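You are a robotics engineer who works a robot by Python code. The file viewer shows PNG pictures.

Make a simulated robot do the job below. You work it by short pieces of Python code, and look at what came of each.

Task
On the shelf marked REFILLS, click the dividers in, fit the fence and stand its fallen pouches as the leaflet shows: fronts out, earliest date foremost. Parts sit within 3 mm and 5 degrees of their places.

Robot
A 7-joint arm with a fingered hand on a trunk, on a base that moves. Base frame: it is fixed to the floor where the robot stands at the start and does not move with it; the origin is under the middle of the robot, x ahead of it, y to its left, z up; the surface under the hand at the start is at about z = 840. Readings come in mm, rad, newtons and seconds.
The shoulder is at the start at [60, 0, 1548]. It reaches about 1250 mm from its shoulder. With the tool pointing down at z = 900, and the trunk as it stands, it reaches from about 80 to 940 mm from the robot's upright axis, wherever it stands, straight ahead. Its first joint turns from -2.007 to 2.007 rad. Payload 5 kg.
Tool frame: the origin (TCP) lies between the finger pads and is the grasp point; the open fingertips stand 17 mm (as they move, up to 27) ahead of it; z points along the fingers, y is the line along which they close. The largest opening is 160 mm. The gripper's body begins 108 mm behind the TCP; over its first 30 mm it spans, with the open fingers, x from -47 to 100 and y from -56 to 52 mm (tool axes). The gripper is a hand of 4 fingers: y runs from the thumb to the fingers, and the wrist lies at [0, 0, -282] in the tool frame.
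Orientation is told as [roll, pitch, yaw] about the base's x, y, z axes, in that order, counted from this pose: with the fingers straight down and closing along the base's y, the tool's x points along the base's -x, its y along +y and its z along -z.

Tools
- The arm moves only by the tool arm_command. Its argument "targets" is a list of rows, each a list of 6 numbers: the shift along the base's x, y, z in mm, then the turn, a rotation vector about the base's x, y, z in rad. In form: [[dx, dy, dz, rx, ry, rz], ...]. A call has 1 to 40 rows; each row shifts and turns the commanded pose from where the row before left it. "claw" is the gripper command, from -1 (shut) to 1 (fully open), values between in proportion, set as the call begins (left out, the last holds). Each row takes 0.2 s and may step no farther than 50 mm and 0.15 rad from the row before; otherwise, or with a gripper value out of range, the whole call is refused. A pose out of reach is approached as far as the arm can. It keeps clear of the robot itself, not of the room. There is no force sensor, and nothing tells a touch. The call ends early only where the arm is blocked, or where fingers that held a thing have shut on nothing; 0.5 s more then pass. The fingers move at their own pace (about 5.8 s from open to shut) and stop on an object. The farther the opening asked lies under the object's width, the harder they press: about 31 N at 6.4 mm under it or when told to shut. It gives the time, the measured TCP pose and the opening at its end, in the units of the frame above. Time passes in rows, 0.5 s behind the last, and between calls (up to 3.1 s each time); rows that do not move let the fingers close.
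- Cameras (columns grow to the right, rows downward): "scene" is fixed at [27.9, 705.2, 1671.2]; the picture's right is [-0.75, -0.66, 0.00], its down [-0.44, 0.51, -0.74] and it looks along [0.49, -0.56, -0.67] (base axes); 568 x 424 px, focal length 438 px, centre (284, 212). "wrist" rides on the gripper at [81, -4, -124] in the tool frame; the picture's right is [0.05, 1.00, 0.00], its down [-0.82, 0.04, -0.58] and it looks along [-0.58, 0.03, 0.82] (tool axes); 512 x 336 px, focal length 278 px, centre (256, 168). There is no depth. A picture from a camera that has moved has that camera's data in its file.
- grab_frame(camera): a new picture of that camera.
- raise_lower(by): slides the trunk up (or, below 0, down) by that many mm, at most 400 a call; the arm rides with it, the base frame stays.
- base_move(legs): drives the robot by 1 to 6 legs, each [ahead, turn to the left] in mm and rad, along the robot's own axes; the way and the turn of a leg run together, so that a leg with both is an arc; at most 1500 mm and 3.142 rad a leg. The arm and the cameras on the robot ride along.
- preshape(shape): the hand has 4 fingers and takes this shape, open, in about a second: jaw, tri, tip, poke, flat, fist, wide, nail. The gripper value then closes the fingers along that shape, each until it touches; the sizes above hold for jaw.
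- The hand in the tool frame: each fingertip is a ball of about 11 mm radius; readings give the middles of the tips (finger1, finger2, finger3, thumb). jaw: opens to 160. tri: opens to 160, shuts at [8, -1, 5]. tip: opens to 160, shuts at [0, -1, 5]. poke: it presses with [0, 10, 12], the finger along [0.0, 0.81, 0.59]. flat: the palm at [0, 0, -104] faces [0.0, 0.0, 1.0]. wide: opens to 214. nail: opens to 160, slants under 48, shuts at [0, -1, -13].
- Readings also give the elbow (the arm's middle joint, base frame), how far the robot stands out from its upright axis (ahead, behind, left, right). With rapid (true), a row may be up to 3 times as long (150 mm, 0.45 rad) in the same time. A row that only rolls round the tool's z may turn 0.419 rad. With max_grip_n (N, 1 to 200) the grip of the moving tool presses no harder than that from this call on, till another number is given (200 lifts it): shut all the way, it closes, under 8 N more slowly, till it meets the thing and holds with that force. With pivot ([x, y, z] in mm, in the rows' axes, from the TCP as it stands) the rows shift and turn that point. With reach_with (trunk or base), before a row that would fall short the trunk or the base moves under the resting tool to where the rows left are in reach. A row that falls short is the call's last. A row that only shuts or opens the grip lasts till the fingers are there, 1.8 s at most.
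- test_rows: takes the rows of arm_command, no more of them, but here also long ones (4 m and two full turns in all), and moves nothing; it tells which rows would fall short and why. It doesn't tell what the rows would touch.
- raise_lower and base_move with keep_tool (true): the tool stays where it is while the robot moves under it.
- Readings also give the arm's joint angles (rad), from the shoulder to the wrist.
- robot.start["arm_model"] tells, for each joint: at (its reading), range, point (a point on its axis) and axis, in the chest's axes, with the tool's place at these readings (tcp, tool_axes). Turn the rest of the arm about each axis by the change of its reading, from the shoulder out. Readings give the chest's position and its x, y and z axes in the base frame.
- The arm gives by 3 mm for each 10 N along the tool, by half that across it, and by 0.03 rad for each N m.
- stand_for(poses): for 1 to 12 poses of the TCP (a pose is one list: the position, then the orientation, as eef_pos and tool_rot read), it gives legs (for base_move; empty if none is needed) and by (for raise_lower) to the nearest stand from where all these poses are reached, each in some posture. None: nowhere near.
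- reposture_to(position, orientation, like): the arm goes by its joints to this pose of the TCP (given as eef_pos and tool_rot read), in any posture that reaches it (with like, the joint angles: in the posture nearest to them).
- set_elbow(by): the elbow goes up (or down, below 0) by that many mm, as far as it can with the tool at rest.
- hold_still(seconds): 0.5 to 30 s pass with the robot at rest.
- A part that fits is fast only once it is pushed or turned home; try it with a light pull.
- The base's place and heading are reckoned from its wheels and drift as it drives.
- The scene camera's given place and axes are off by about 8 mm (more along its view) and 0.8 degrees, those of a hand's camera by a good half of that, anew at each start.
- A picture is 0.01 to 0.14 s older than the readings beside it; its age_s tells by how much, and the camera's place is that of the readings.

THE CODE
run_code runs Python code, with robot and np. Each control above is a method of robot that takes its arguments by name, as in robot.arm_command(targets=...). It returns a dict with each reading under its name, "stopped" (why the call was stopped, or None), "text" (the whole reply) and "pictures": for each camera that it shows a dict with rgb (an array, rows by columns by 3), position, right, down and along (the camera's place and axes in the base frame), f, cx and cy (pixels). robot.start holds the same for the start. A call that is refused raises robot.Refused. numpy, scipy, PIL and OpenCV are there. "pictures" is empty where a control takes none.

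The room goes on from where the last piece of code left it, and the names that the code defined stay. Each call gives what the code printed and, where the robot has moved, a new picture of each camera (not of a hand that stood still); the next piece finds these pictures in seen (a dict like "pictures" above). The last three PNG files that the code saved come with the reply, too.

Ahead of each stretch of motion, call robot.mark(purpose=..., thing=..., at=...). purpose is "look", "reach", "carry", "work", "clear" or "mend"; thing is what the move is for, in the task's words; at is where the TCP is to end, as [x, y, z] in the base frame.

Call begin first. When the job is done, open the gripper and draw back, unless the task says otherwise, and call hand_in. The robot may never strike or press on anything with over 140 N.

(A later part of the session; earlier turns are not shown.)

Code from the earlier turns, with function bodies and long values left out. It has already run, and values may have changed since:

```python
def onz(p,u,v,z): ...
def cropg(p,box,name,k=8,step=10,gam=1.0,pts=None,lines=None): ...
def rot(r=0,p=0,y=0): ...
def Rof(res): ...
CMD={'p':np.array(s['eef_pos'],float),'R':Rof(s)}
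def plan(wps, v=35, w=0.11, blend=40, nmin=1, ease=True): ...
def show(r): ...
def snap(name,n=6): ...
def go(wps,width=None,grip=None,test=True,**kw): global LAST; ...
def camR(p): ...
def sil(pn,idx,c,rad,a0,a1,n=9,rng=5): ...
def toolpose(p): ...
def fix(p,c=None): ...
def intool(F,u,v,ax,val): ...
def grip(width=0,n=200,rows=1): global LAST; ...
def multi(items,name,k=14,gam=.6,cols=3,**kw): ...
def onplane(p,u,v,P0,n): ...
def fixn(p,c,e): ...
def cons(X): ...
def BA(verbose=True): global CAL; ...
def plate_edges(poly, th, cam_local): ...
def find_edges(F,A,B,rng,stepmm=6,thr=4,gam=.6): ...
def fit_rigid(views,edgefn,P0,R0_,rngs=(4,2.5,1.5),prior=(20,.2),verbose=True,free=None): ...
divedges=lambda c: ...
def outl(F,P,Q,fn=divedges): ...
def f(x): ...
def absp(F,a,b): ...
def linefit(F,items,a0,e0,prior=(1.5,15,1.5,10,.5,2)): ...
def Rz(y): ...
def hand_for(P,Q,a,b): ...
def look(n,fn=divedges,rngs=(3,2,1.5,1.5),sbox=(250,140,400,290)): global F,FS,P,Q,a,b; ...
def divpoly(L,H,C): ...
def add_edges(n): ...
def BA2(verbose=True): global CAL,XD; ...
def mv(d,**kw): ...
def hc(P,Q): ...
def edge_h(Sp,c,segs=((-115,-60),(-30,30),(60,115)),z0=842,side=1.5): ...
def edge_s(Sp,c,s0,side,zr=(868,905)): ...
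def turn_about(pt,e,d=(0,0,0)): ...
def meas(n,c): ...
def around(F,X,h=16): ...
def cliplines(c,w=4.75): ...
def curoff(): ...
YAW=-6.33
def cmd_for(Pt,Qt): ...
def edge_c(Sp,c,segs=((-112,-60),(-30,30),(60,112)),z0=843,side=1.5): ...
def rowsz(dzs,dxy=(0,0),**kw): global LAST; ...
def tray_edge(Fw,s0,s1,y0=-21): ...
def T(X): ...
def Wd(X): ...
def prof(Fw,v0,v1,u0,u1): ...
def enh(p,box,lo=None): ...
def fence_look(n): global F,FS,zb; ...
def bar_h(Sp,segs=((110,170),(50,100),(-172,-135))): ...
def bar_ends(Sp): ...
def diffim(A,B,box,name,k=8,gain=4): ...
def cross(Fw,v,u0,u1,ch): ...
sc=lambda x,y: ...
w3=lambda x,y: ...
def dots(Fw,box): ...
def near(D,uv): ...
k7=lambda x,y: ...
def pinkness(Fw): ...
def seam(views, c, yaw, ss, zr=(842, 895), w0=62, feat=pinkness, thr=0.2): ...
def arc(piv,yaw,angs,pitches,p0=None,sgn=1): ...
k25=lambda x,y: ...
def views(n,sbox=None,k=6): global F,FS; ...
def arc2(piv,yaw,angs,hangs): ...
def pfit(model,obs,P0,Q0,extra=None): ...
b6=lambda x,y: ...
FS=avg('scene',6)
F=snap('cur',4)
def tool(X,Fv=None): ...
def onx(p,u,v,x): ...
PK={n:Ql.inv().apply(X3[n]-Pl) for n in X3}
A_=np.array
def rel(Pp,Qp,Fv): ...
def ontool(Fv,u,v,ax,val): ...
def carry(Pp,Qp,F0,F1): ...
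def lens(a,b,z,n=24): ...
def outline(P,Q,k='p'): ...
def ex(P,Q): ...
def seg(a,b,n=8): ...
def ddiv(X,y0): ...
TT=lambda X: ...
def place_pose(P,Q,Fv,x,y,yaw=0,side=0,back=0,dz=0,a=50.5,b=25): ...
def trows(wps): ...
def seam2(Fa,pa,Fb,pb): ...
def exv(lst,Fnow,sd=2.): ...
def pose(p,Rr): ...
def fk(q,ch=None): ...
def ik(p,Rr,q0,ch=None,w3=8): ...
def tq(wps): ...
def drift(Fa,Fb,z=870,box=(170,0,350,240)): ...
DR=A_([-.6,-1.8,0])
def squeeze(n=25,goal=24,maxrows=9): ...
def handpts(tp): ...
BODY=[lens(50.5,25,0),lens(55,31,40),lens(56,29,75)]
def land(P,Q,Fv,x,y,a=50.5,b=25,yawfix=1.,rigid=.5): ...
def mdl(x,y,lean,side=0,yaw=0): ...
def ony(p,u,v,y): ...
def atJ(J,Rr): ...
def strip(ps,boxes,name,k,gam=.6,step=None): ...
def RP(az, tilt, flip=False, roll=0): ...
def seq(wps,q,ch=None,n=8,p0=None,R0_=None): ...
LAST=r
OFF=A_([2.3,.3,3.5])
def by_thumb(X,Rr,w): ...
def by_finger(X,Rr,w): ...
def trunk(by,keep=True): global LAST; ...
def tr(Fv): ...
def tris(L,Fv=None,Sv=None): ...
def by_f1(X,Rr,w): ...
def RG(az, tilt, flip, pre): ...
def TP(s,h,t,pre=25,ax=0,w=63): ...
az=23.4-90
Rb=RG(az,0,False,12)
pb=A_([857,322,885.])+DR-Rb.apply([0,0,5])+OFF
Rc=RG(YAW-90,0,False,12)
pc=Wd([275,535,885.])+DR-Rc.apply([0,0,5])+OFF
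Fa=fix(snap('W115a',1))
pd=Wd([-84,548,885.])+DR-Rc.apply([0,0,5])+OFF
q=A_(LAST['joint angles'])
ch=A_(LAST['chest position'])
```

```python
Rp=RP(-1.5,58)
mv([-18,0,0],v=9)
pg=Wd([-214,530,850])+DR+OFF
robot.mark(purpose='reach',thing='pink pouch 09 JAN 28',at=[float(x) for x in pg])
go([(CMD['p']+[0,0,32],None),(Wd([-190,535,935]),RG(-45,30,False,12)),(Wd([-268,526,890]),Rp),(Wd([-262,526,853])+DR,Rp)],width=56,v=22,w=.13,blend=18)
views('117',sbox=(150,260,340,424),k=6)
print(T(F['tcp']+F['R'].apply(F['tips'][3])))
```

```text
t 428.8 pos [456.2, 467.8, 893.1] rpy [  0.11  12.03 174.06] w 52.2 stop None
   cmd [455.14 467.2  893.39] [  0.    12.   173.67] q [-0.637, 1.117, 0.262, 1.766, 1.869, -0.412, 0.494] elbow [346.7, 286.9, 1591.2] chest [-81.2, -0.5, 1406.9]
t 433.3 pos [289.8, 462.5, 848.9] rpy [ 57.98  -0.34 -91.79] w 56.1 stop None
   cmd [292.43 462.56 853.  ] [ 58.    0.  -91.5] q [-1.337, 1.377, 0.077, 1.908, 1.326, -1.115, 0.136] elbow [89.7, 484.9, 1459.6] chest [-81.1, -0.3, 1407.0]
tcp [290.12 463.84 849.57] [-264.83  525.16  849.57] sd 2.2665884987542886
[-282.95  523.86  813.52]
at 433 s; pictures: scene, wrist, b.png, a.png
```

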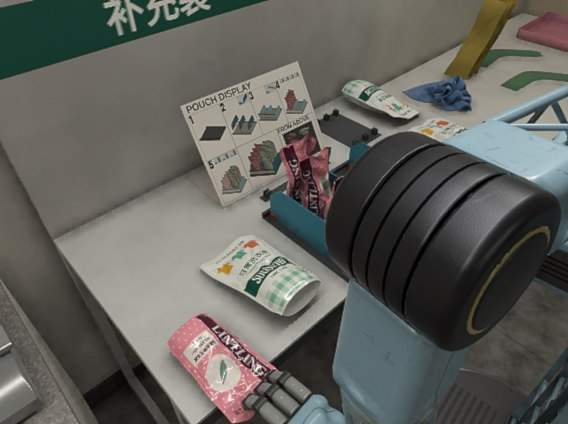

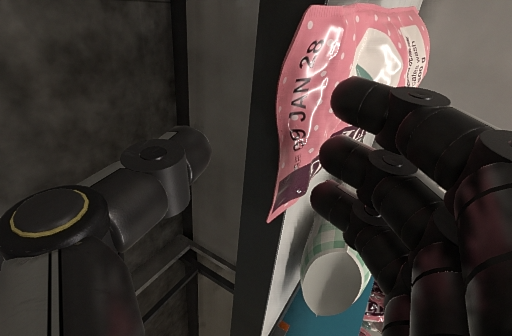

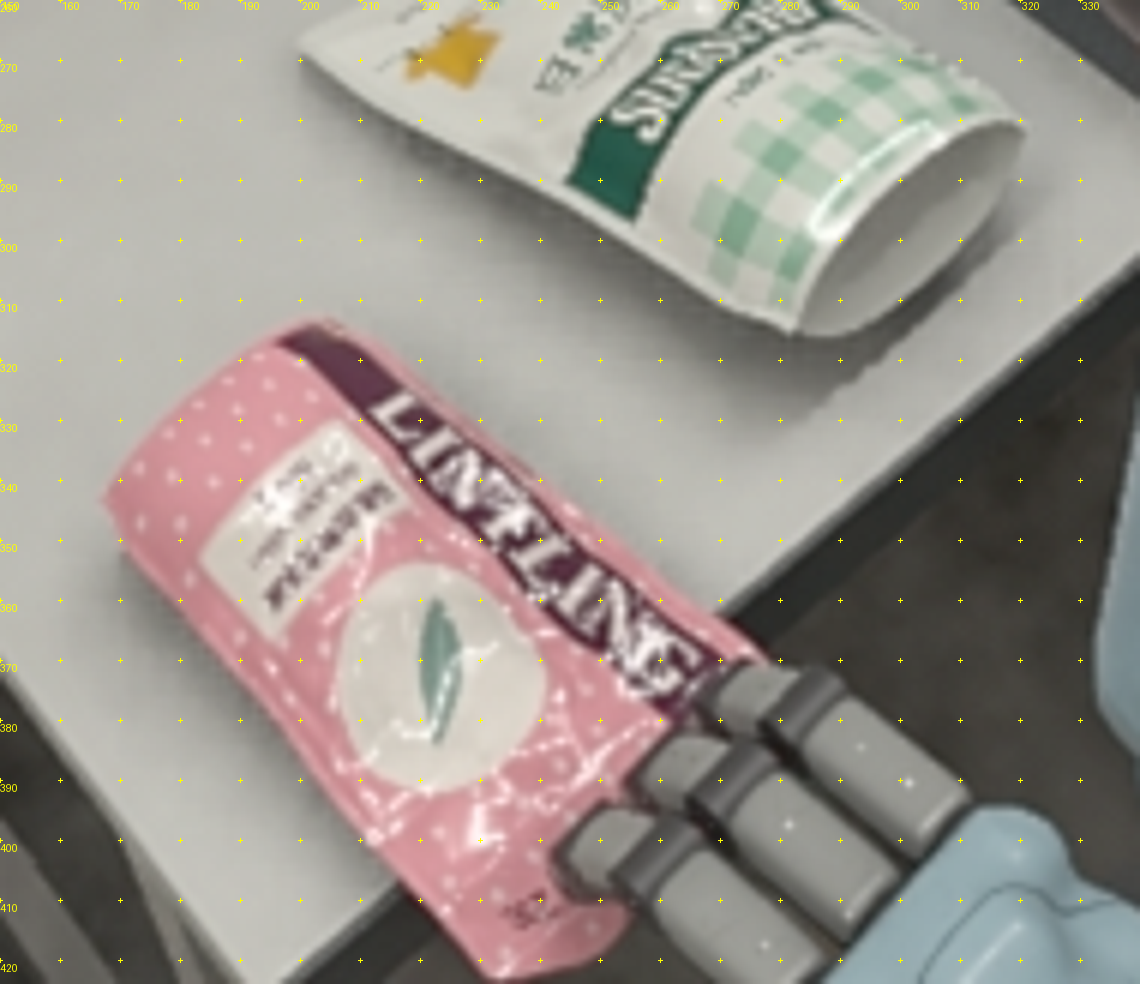

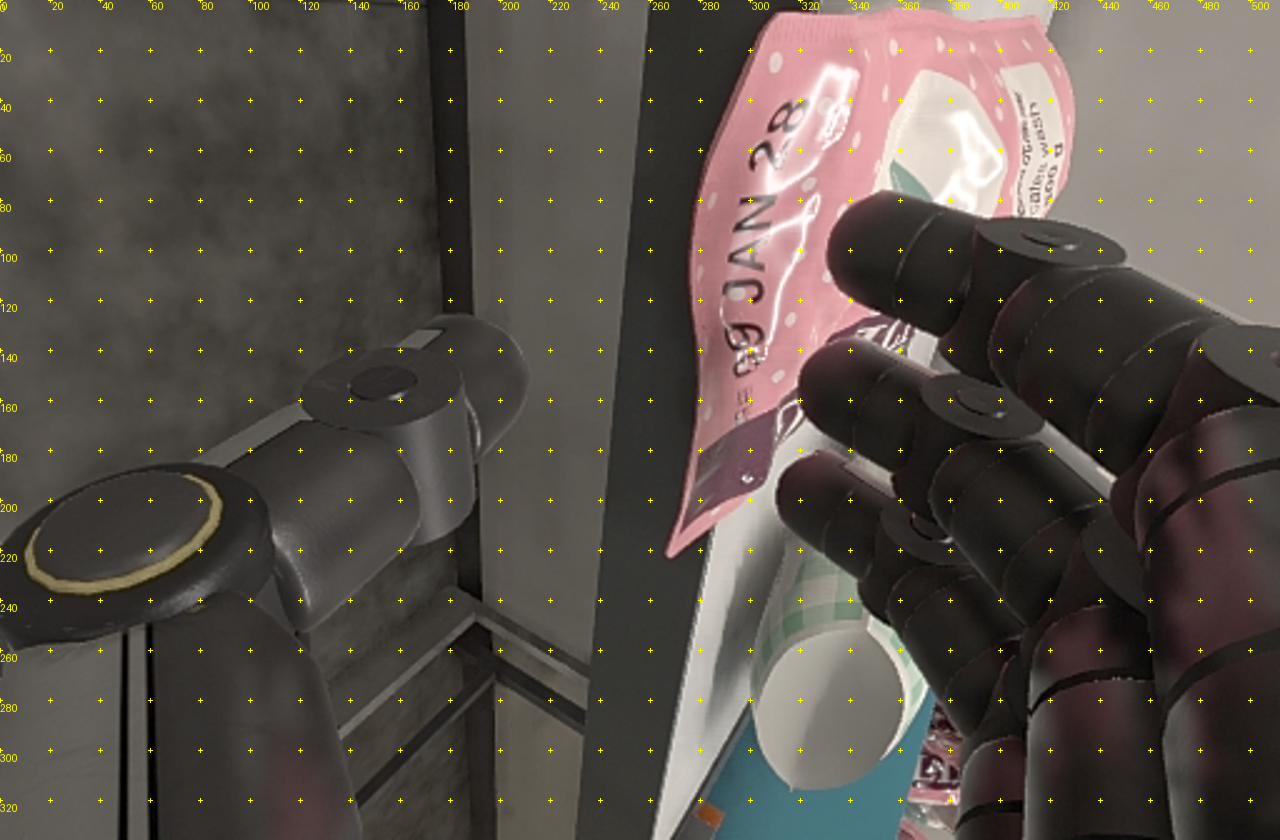

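```python
o=tris([('CL',(310,6),(232,423)),('leaft',(357,64),(223,384))])
print(T(onz(tr(F),267,223,843)),T(onz(tr(F),277,110,846)))
pg=Wd([-211,529,852])+DR+A_([2.3,-1,3.5])
go([(pg,Rp)],v=14)
grip(0,200,2)
if LAST['gripper_width']>14: grip(0,200,1)
views('118',sbox=(150,260,340,424),k=6)
```

```text
CL [328.3 529.5 846.7] T [-234.1  594.6  846.7] [array([-0. , -1.5]), array([ 0.2, -0.3])] tool [65.1 16.6 31.5]
leaft [388.5 492.7 861.5] T [-170.2  564.7  861.5] [array([ 0.2, -1.2]), array([ 0.3, -0.3])] tool [30.2 61.6 75.8]
[-235.93  459.89  843.  ] [-252.29  548.5   846.  ]
t 434.8 pos [345.1, 459.3, 853.5] rpy [ 57.98  -0.34 -91.79] w 56.1 stop None
   cmd [345.75 458.92 855.5 ] [ 58.    0.  -91.5] q [-1.274, 1.367, 0.028, 1.897, 1.255, -1.072, 0.122] elbow [122.3, 476.4, 1463.7] chest [-81.0, -0.2, 1407.0]
t 438.5 pos [347.3, 460.0, 856.2] rpy [ 58.56  -0.11 -91.85] w 1.8 stop None
   cmd [345.75 458.92 855.5 ] [ 58.    0.  -91.5] q [-1.278, 1.368, 0.024, 1.897, 1.257, -1.079, 0.122] elbow [119.7, 477.3, 1465.9] chest [-81.0, -0.6, 1407.1]
[[30.8, 5.6, 5.2], [0.1, 16.4, 6.8], [-29.6, 6.8, 5.5], [0.6, -7.4, -0.6]]
tcp [346.61 461.12 855.77] [-208.39  528.68  855.77] sd 1.8157021487394285
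at 440 s; pictures: scene, wrist, b.png, a.png
```

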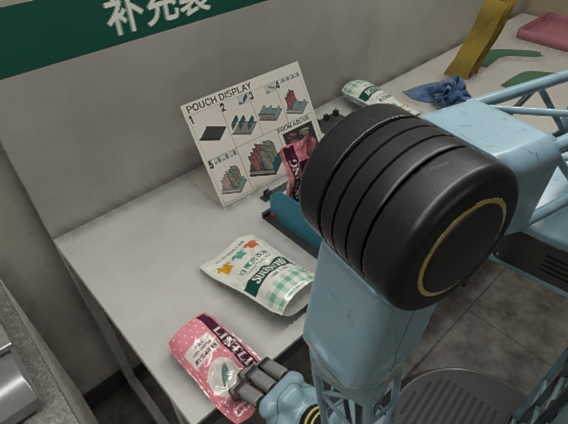

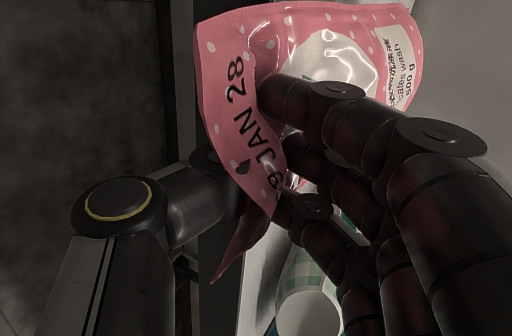

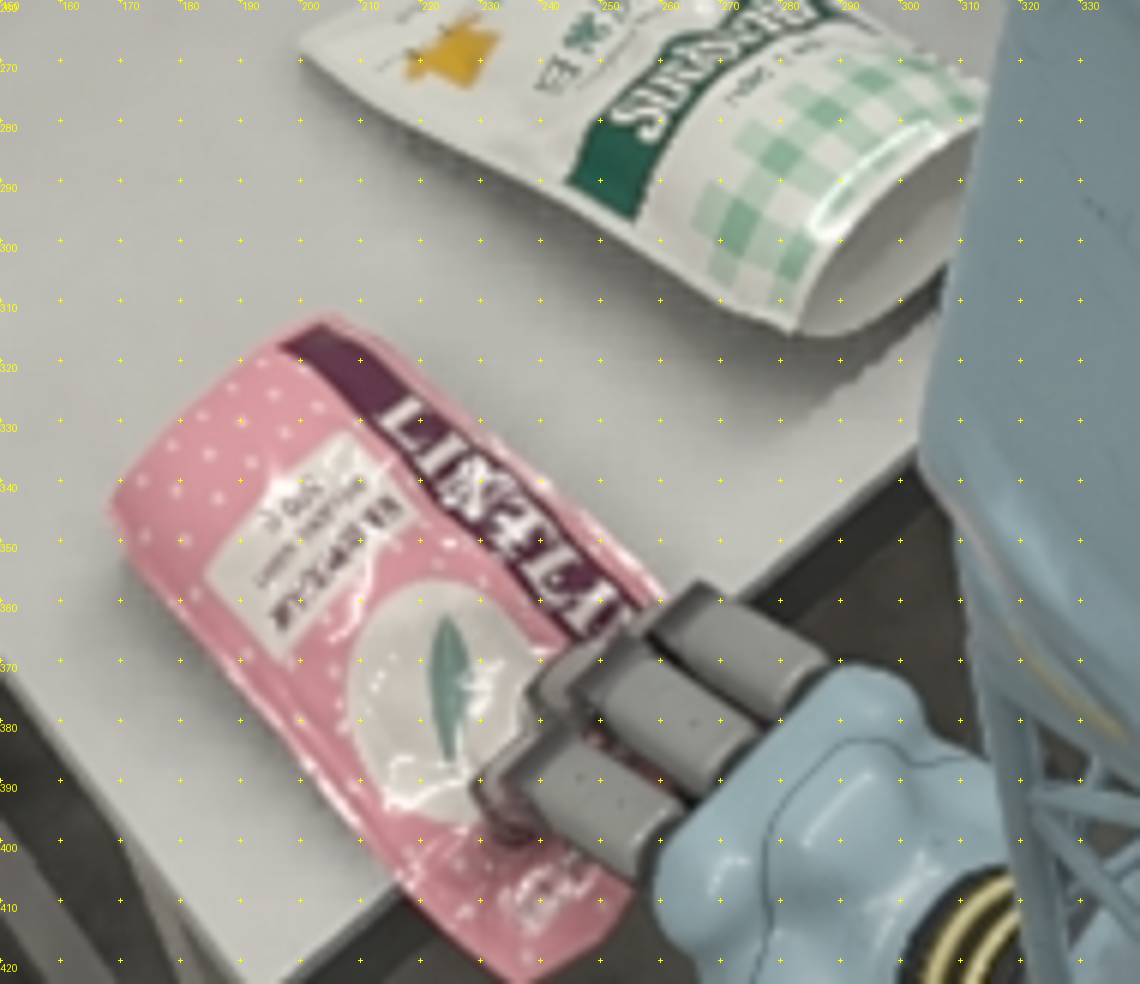

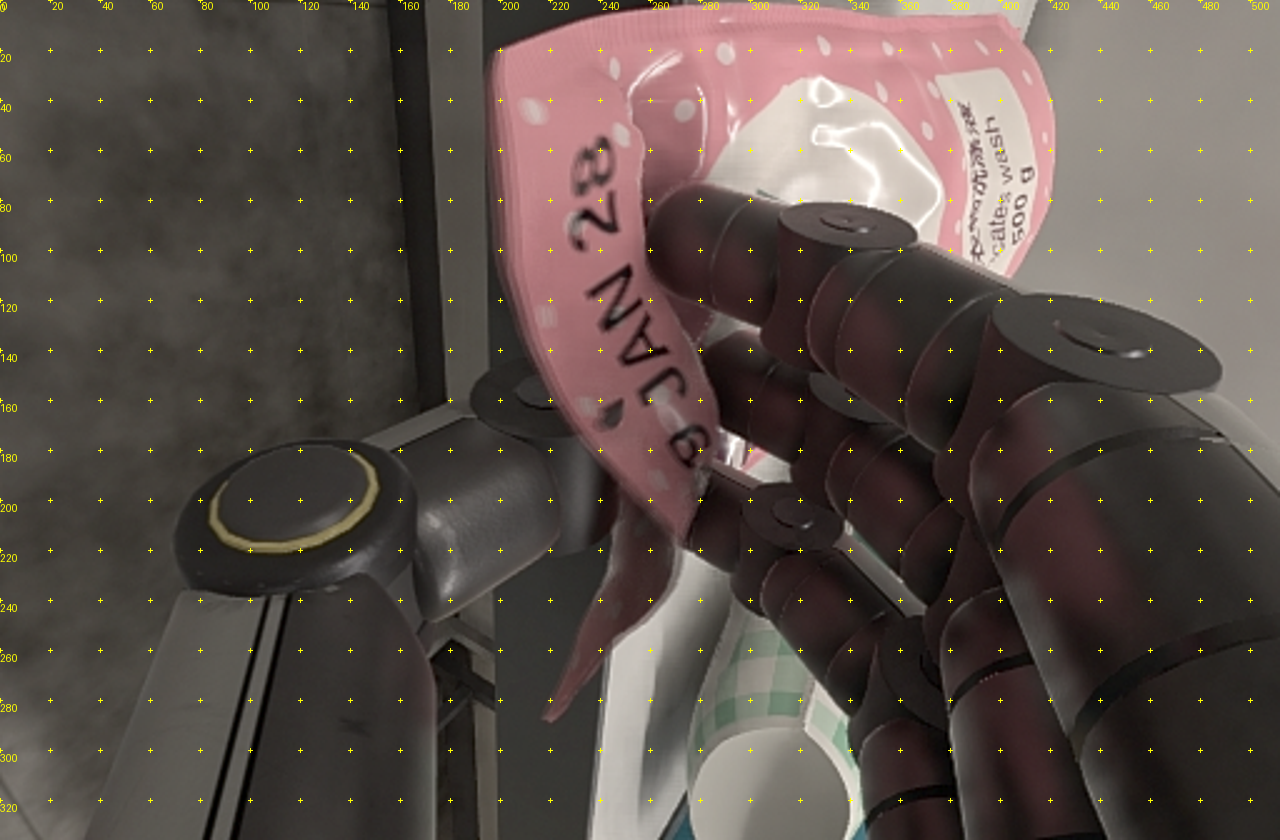

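```python
robot.mark(purpose='carry',thing='pink pouch 09 JAN 28',at=[float(x) for x in Wd([-110,88,1030])])
go([(Wd([-198,530,925]),RP(-1.5,48)),(Wd([-150,533,990]),RP(-1.5,30)),(Wd([-100,536,1015]),RP(-1.5,15))],v=28,w=.12,blend=30)
Fa=fix(snap('W119a',1))
trunk(180,False)
views('119',sbox=(90,220,340,424),k=5)
strip([Fa,F],(0,0,512,336),'a.png',1.4);print(F['tips'])
```

```text
t 443.3 pos [452.1, 453.6, 1014.2] rpy [ 14.78  -0.11 -91.67] w 0.0 stop None
   cmd [ 455.14  456.44 1015.  ] [ 15.    0.  -91.5] q [-0.67, 0.874, 0.22, 1.927, 2.0, -0.398, -1.234] elbow [291.8, 262.4, 1696.9] chest [-80.6, -0.1, 1410.3]
trunk moved; tcp change [ -1.1   1.7 178. ] None
t 446.1 pos [451.0, 455.3, 1192.2] rpy [ 15.18  -0.4  -91.62] w 0.0 stop None
   cmd [ 455.14  456.44 1195.  ] [ 15.    0.  -91.5] q [-0.668, 0.876, 0.229, 1.929, 1.967, -0.408, -1.203] elbow [295.3, 261.1, 1877.2] chest [-79.3, -0.6, 1588.7]
tcp [ 451.79  454.86 1193.32] [-103.16  534.06 1193.32] sd 2.4667387681635335
[[ 29.9  -5.8   1.8]
 [ -0.5  18.2  12.2]
 [-30.   -3.9   2.4]
 [  0.1  -1.4  -1.3]]
at 447 s; pictures: scene, wrist, b.png, a.png
```

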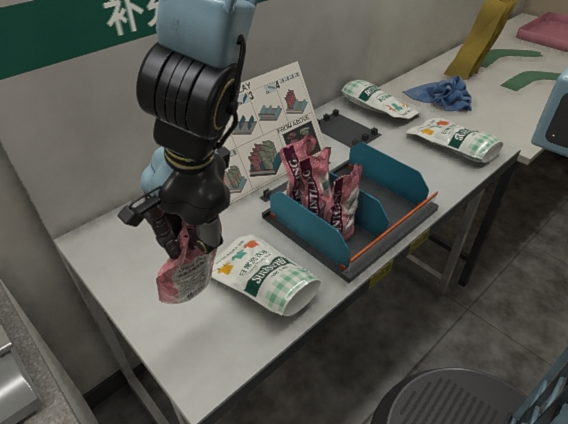

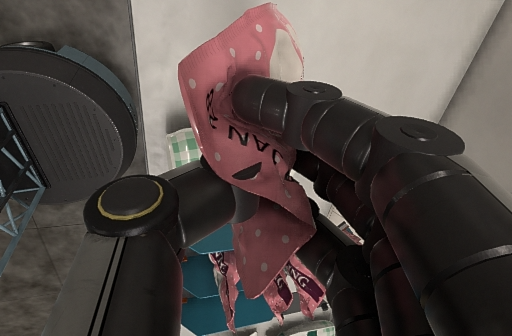

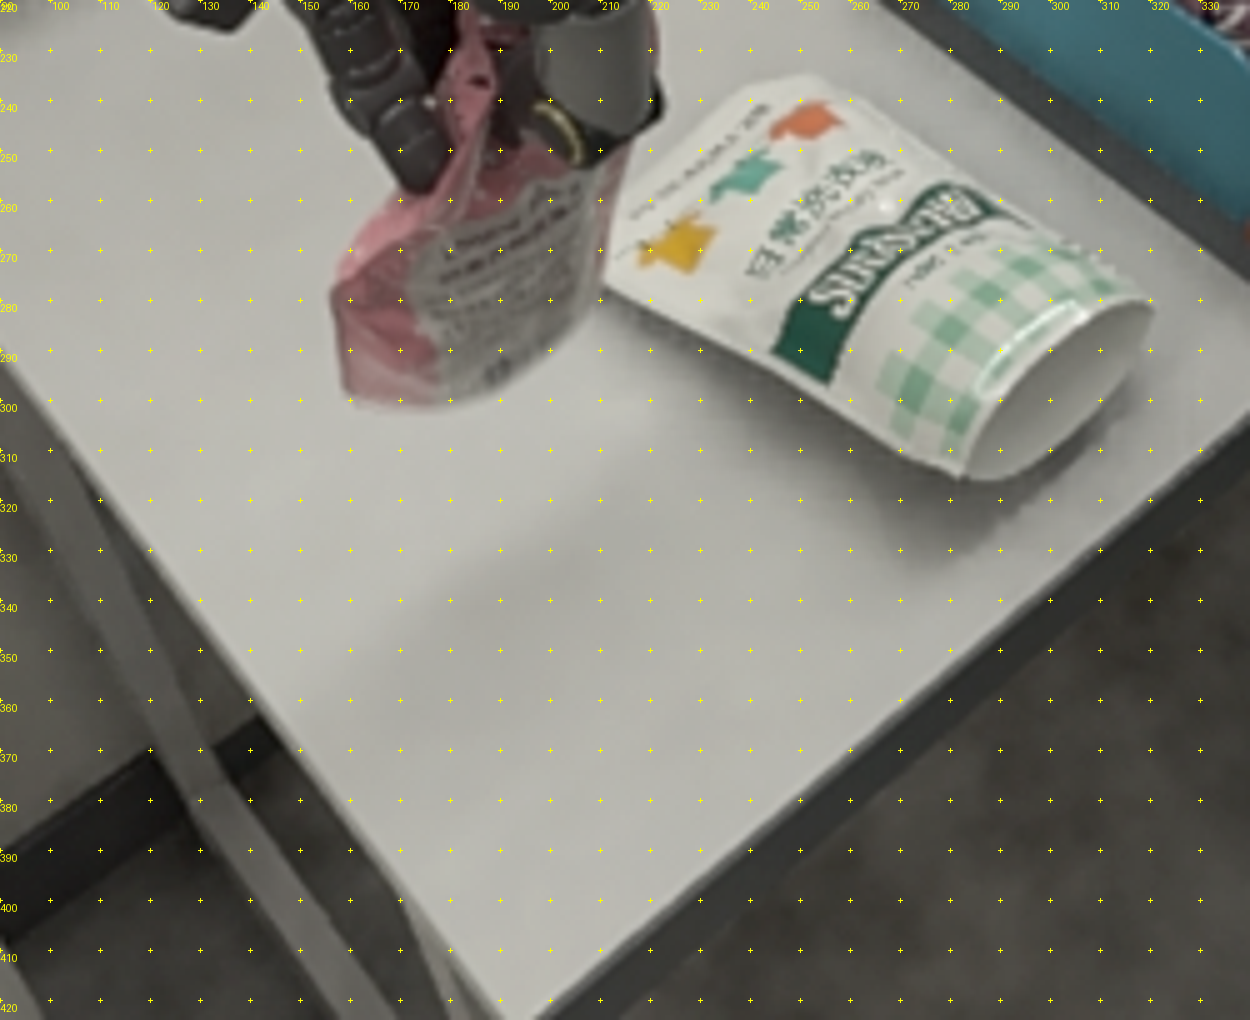

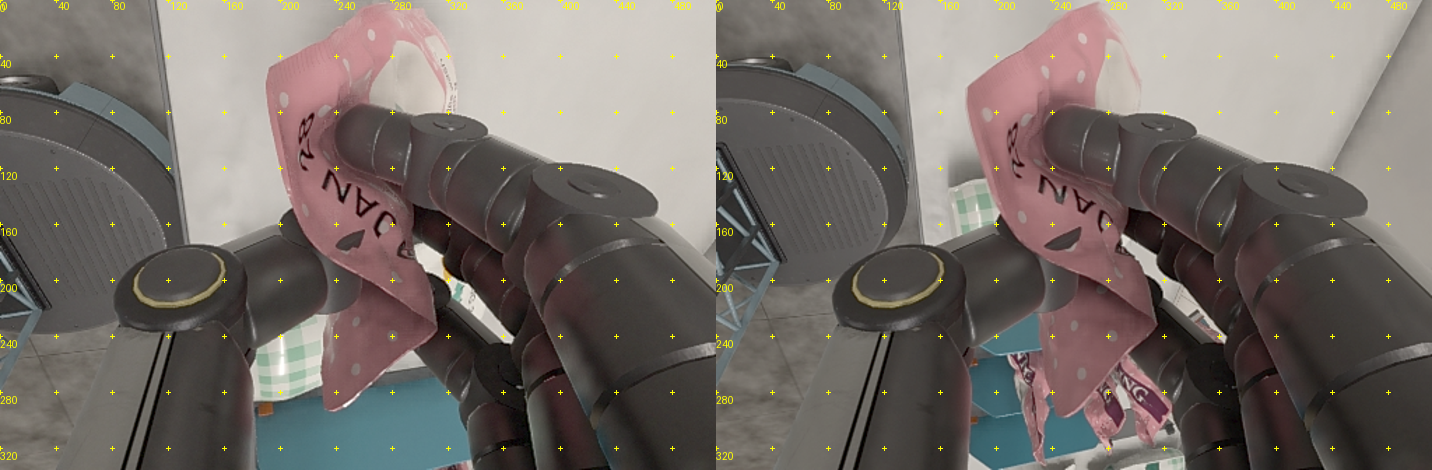

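```python
go([(Wd([-115,380,1195]),rot(0,14,176)),(Wd([-135,215,1180]),Rz(8)*RP(YAW,12,True)),(Wd([-138,90,1165])+DR,RP(YAW,12,True))],v=30,w=.14,blend=30)
views('120',sbox=(270,90,450,290),k=5.5)
print(F['tips'])
```

```text
t 456.5 pos [367.4, 13.9, 1162.9] rpy [-11.97  -0.17  83.88] w 0.0 stop None
   cmd [ 367.6    15.55 1165.  ] [-12.     0.    83.67] q [-0.579, 0.932, -0.515, 2.555, 2.512, 0.578, 0.986] elbow [343.1, 214.5, 1856.2] chest [-80.5, -1.7, 1588.3]
tcp [ 365.99   12.89 1162.92] [-139.7    85.32 1162.92] sd 1.8584321363112
[[ 30.6  -6.9   2.2]
 [ -0.5  18.2  12.2]
 [-30.4  -1.1   4.8]
 [  0.    0.1  -1.1]]
at 457 s; pictures: scene, wrist, b.png, a.png
```

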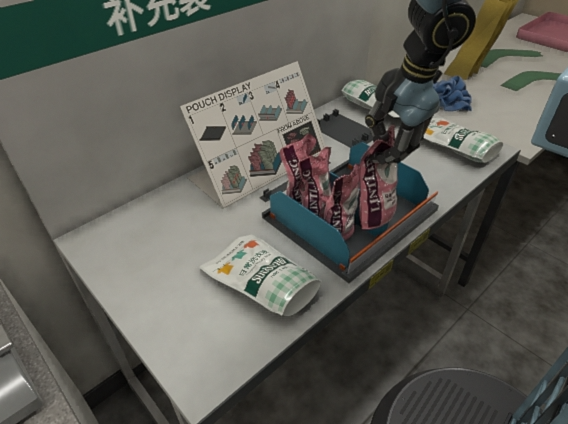

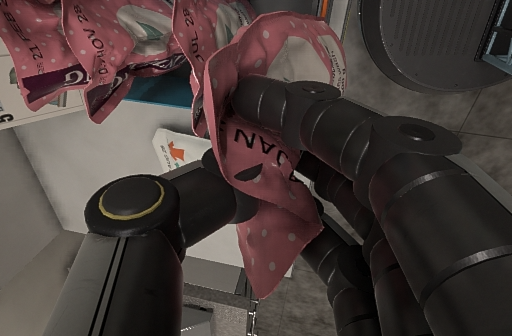

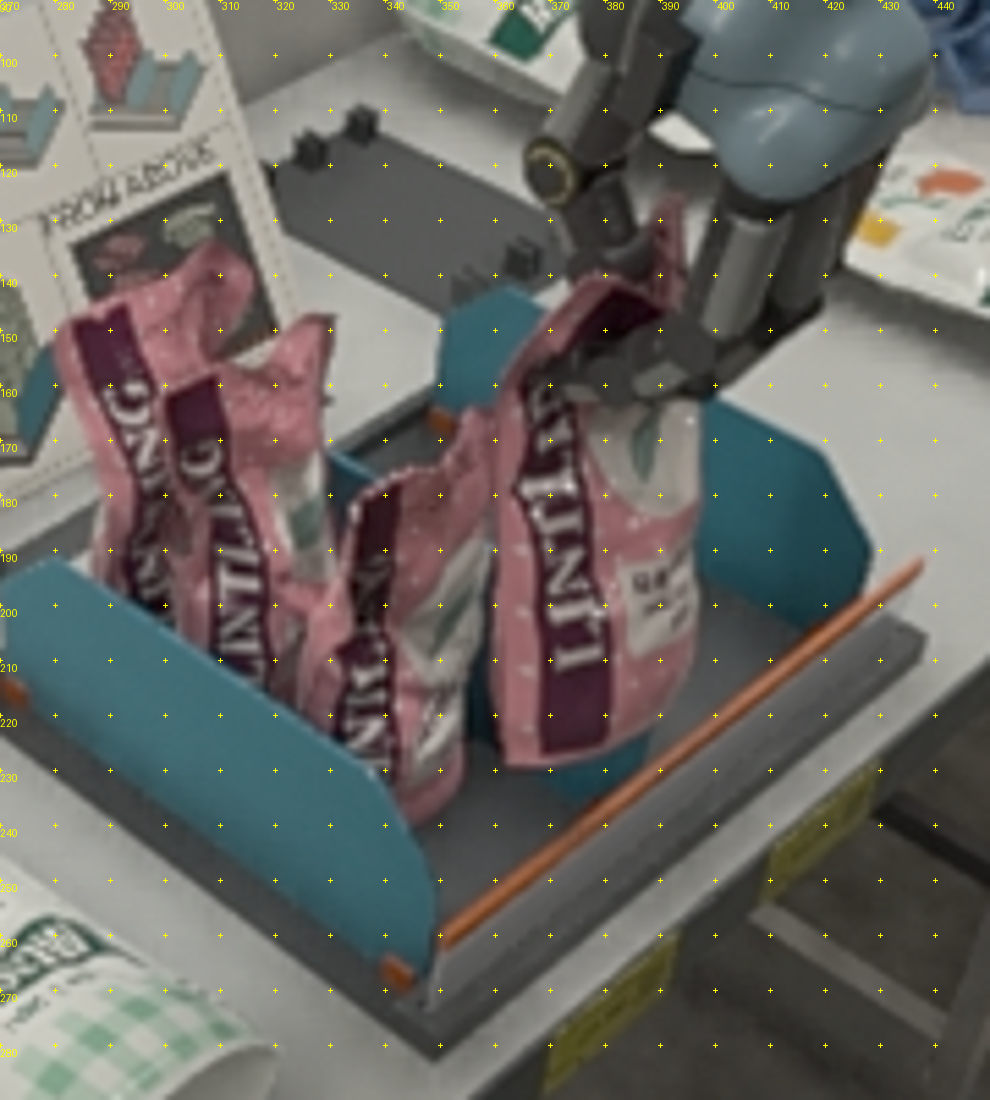

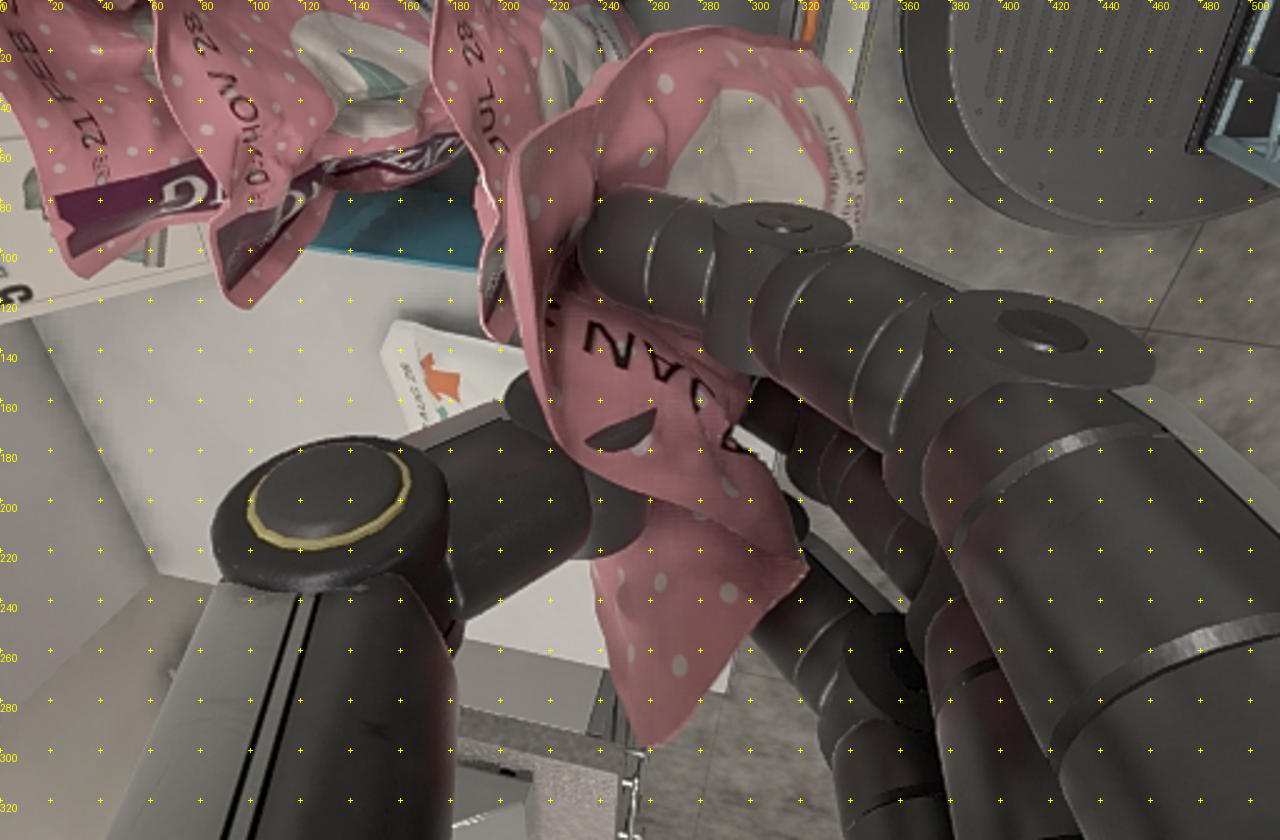

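```python
obs=[(FS,'BL',(362,229.5),1.5),(FS,'PBL',(368.3,227),1.5),(FS,'PBR',(380.7,225.5),1.5),(FS,'LabBL',(384,209),2),(FS,'LabTL',(382.5,191.5),2),(FS,'L1c',(379,210.5),2),(FS,'L1t',(371.3,211.5),2),(FS,'leafb',(387,178),3),(tr(F),'LabTR',(314,34),5)]
pin=F['tcp']-DR+F['R'].apply([0,8,5])
P,Q=pfit(PK,obs,pin-[0,0,180],Rz(YAW),lambda P,Q:np.r_[(Q.inv().apply(pin-P)[:2])/[12,4]])
print('pinch in pouch',Q.inv().apply(pin-P),(Rz(-YAW)*Q).as_euler('xyz',degrees=True))
cropg(FS,(320,110,440,290),'b.png',7,gam=.75,step=10,lines=[P+Q.apply(l) for l in BODY]+mdl(-42,89,-3)[:1]+[Wd([-107,90,843.5])+Rz(YAW).apply(lens(50.5,25,0))],pts=[P+Q.apply(PK[o[1]]) for o in obs])
cropg(tr(F),(150,0,400,160),'a.png',5,gam=.7,step=10,lines=[P+Q.apply(l) for l in BODY],pts=[P+Q.apply(PK[k]) for k in ('LabTR','LabBR','BR')])
```

```text
pouch [347.15  34.56 988.79] T [-160.82  104.78  988.79] up [ 0.23 -0.16  0.96] left [0.14 0.98 0.13] ZYZ [-34.83  16.22  27.63] res [ 1.1 -1.6  0.6  0.2 -2.3 -0.1 -0.5 -1.4 -1.2  2.   1.8  0.7  1.3  0.7 -1.3 -0.6  1.9  1.8 -2.3  1.2]
pinch in pouch [-27.23   4.7  166.87] [ 7.68 14.33  0.1 ]
at 457 s; pictures: b.png, a.png
```

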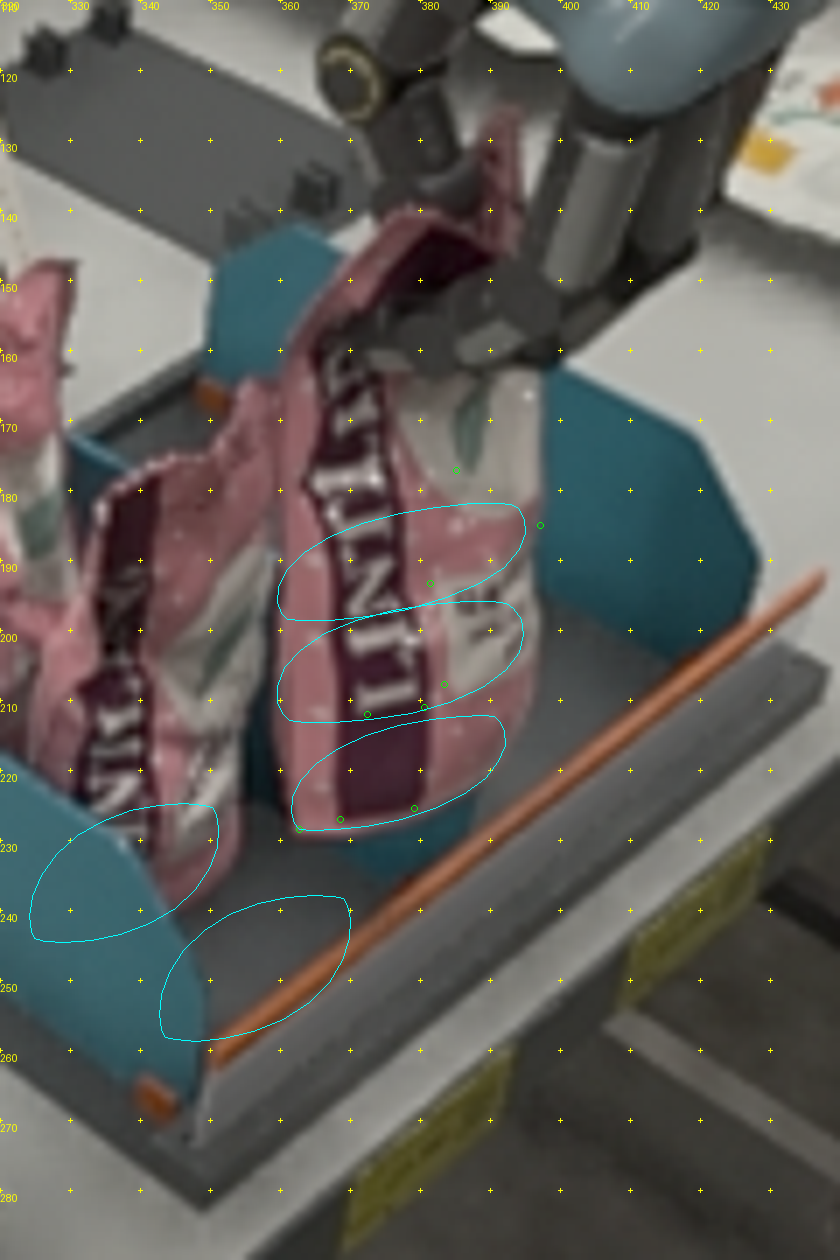

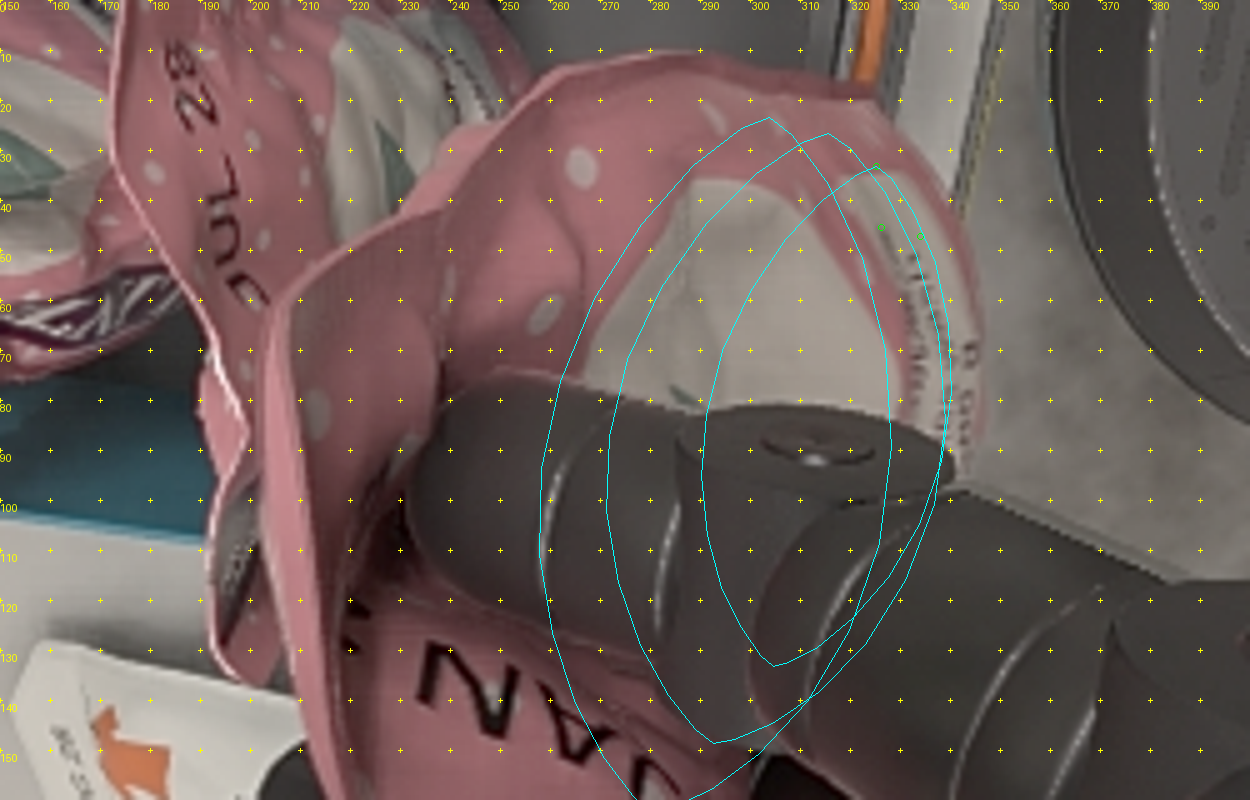

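```python
obs=[(FS,'BL',(362,229.5),2),(FS,'PBL',(368.3,227),2),(FS,'PBR',(380.7,225.5),2),(FS,'LabBL',(384,209),3),(FS,'LabTL',(382.5,191.5),3),(FS,'L1c',(379,210.5),3),(FS,'L1t',(371.3,211.5),3),(FS,'leafb',(387,178),4),(tr(F),'LabTR',(314,35),3),(tr(F),'BR',(325,19.5),2)]
P,Q=pfit(PK,obs,pin-[0,0,180],Rz(YAW),lambda P,Q:np.r_[(Q.inv().apply(pin-P)[:2])/[15,4],(P+Q.apply([0,0,80])-pin)[:2]/8])
print('pinch in pouch',Q.inv().apply(pin-P),(Rz(-YAW)*Q).as_euler('xyz',degrees=True))
cropg(FS,(320,110,440,290),'b.png',7,gam=.75,step=10,lines=[P+Q.apply(l) for l in BODY]+mdl(-42,89,-3)[:1]+[Wd([-107,90,843.5])+Rz(YAW).apply(lens(50.5,25,0))],pts=[P+Q.apply(PK[o[1]]) for o in obs])
cropg(tr(F),(150,0,400,160),'a.png',5,gam=.7,step=10,lines=[P+Q.apply(l) for l in BODY],pts=[P+Q.apply(PK[k]) for k in ('LabTR','LabBR','BR')])
print([ (T(P+Q.apply(l[k])).round()) for l in BODY for k in (np.argmin(l[:,0]),np.argmax(l[:,0]))])
tris([('TL3',(200,137),(333,180.5)),('TL2',(98,124),(298,161)),('TL1',(33,111),(279.5,148))])
```

```text
pouch [350.27  24.11 982.21] T [-156.56   94.75  982.21] up [ 0.24 -0.1   0.97] left [0.16 0.99 0.06] ZYZ [-23.25  14.9   14.64] res [ 1.5 -1.4  0.9 -0.  -1.4 -0.5 -0.6 -0.8 -1.4  1.8  0.9  0.7  0.6  0.8 -1.6 -0.1  2.3  0.4 -0.7  0.4 -2.2  1.1  1.2  0.1]
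pinch in pouch [-32.95   4.25 171.44] [ 3.85 14.4  -1.79]
[array([-181.,   96.,  988.]), array([-132.,   94.,  976.]), array([-177.,   93., 1029.]), array([-117.,   91., 1013.]), array([-166.,   90., 1062.]), array([-110.,   88., 1047.])]
TL3 [ 453.2   60.8 1061.8] T [ -58.3  142.5 1061.8] [array([-4.4,  1.3]), array([1.4, 1.3])] tool [-54.8 -58.5 115.8]
TL2 [ 562.7   52.4 1059.7] T [  51.4  146.3 1059.7] [array([-4.4,  0.9]), array([0.9, 1.4])] tool [ -58.1 -165.4  140.7]
TL1 [ 633.2   39.8 1060.4] T [ 122.9  141.5 1060.4] [array([-3.5,  0.5]), array([0.5, 1.1])] tool [ -53.  -235.5  154.7]
at 457 s; pictures: b.png, a.png
```

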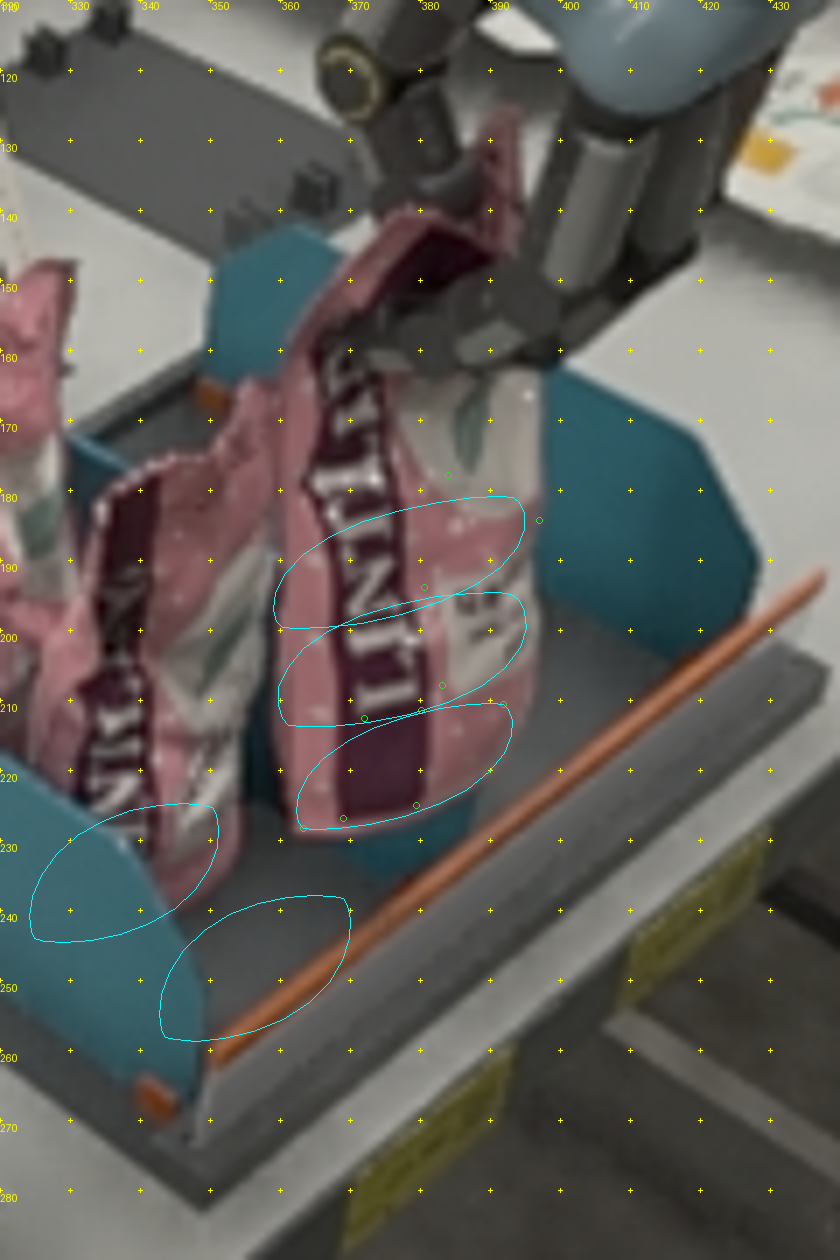

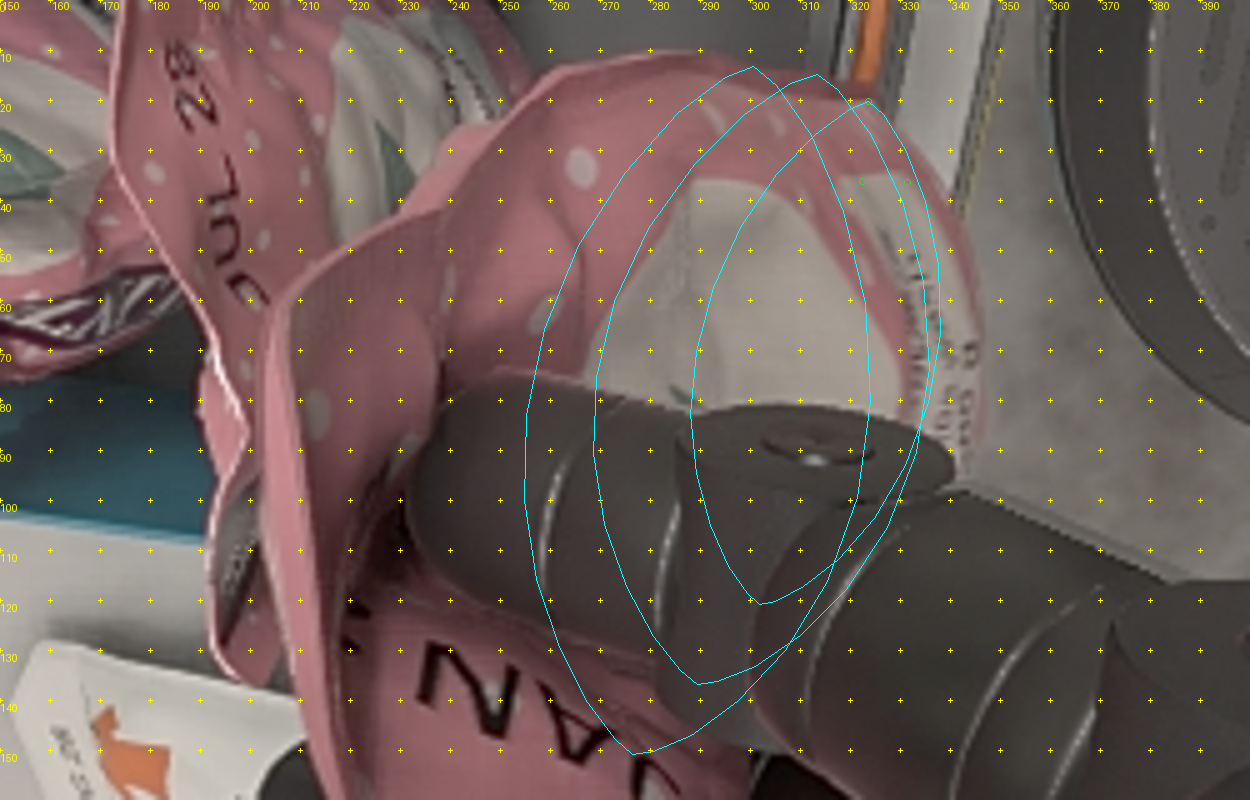

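```python
go([(Wd([-112,91,1125])+DR,RP(YAW,16,True)),(Wd([-120,91,1062])+DR,RP(YAW,28,True))],v=14,w=.06,blend=20)
views('121',sbox=(290,110,450,290),k=6.5)
print(F['tips'])
```

```text
t 460.6 pos [383.1, 15.9, 1060.8] rpy [-27.85  -0.4   83.77] w 0.0 stop None
   cmd [ 385.6    14.56 1062.  ] [-28.     0.    83.67] q [-1.173, 1.674, -0.742, 2.494, 2.862, 1.175, 1.538] elbow [196.4, 441.8, 1505.8] chest [-81.5, 0.5, 1587.7]
tcp [ 381.78   15.73 1062.87] [-124.32   89.89 1062.87] sd 2.4720479911374436
[[ 30.6  -6.9   2.2]
 [ -0.5  18.2  12.2]
 [-30.    0.1   4.9]
 [ -0.3  -0.8   0.1]]
at 462 s; pictures: scene, wrist, b.png, a.png
```

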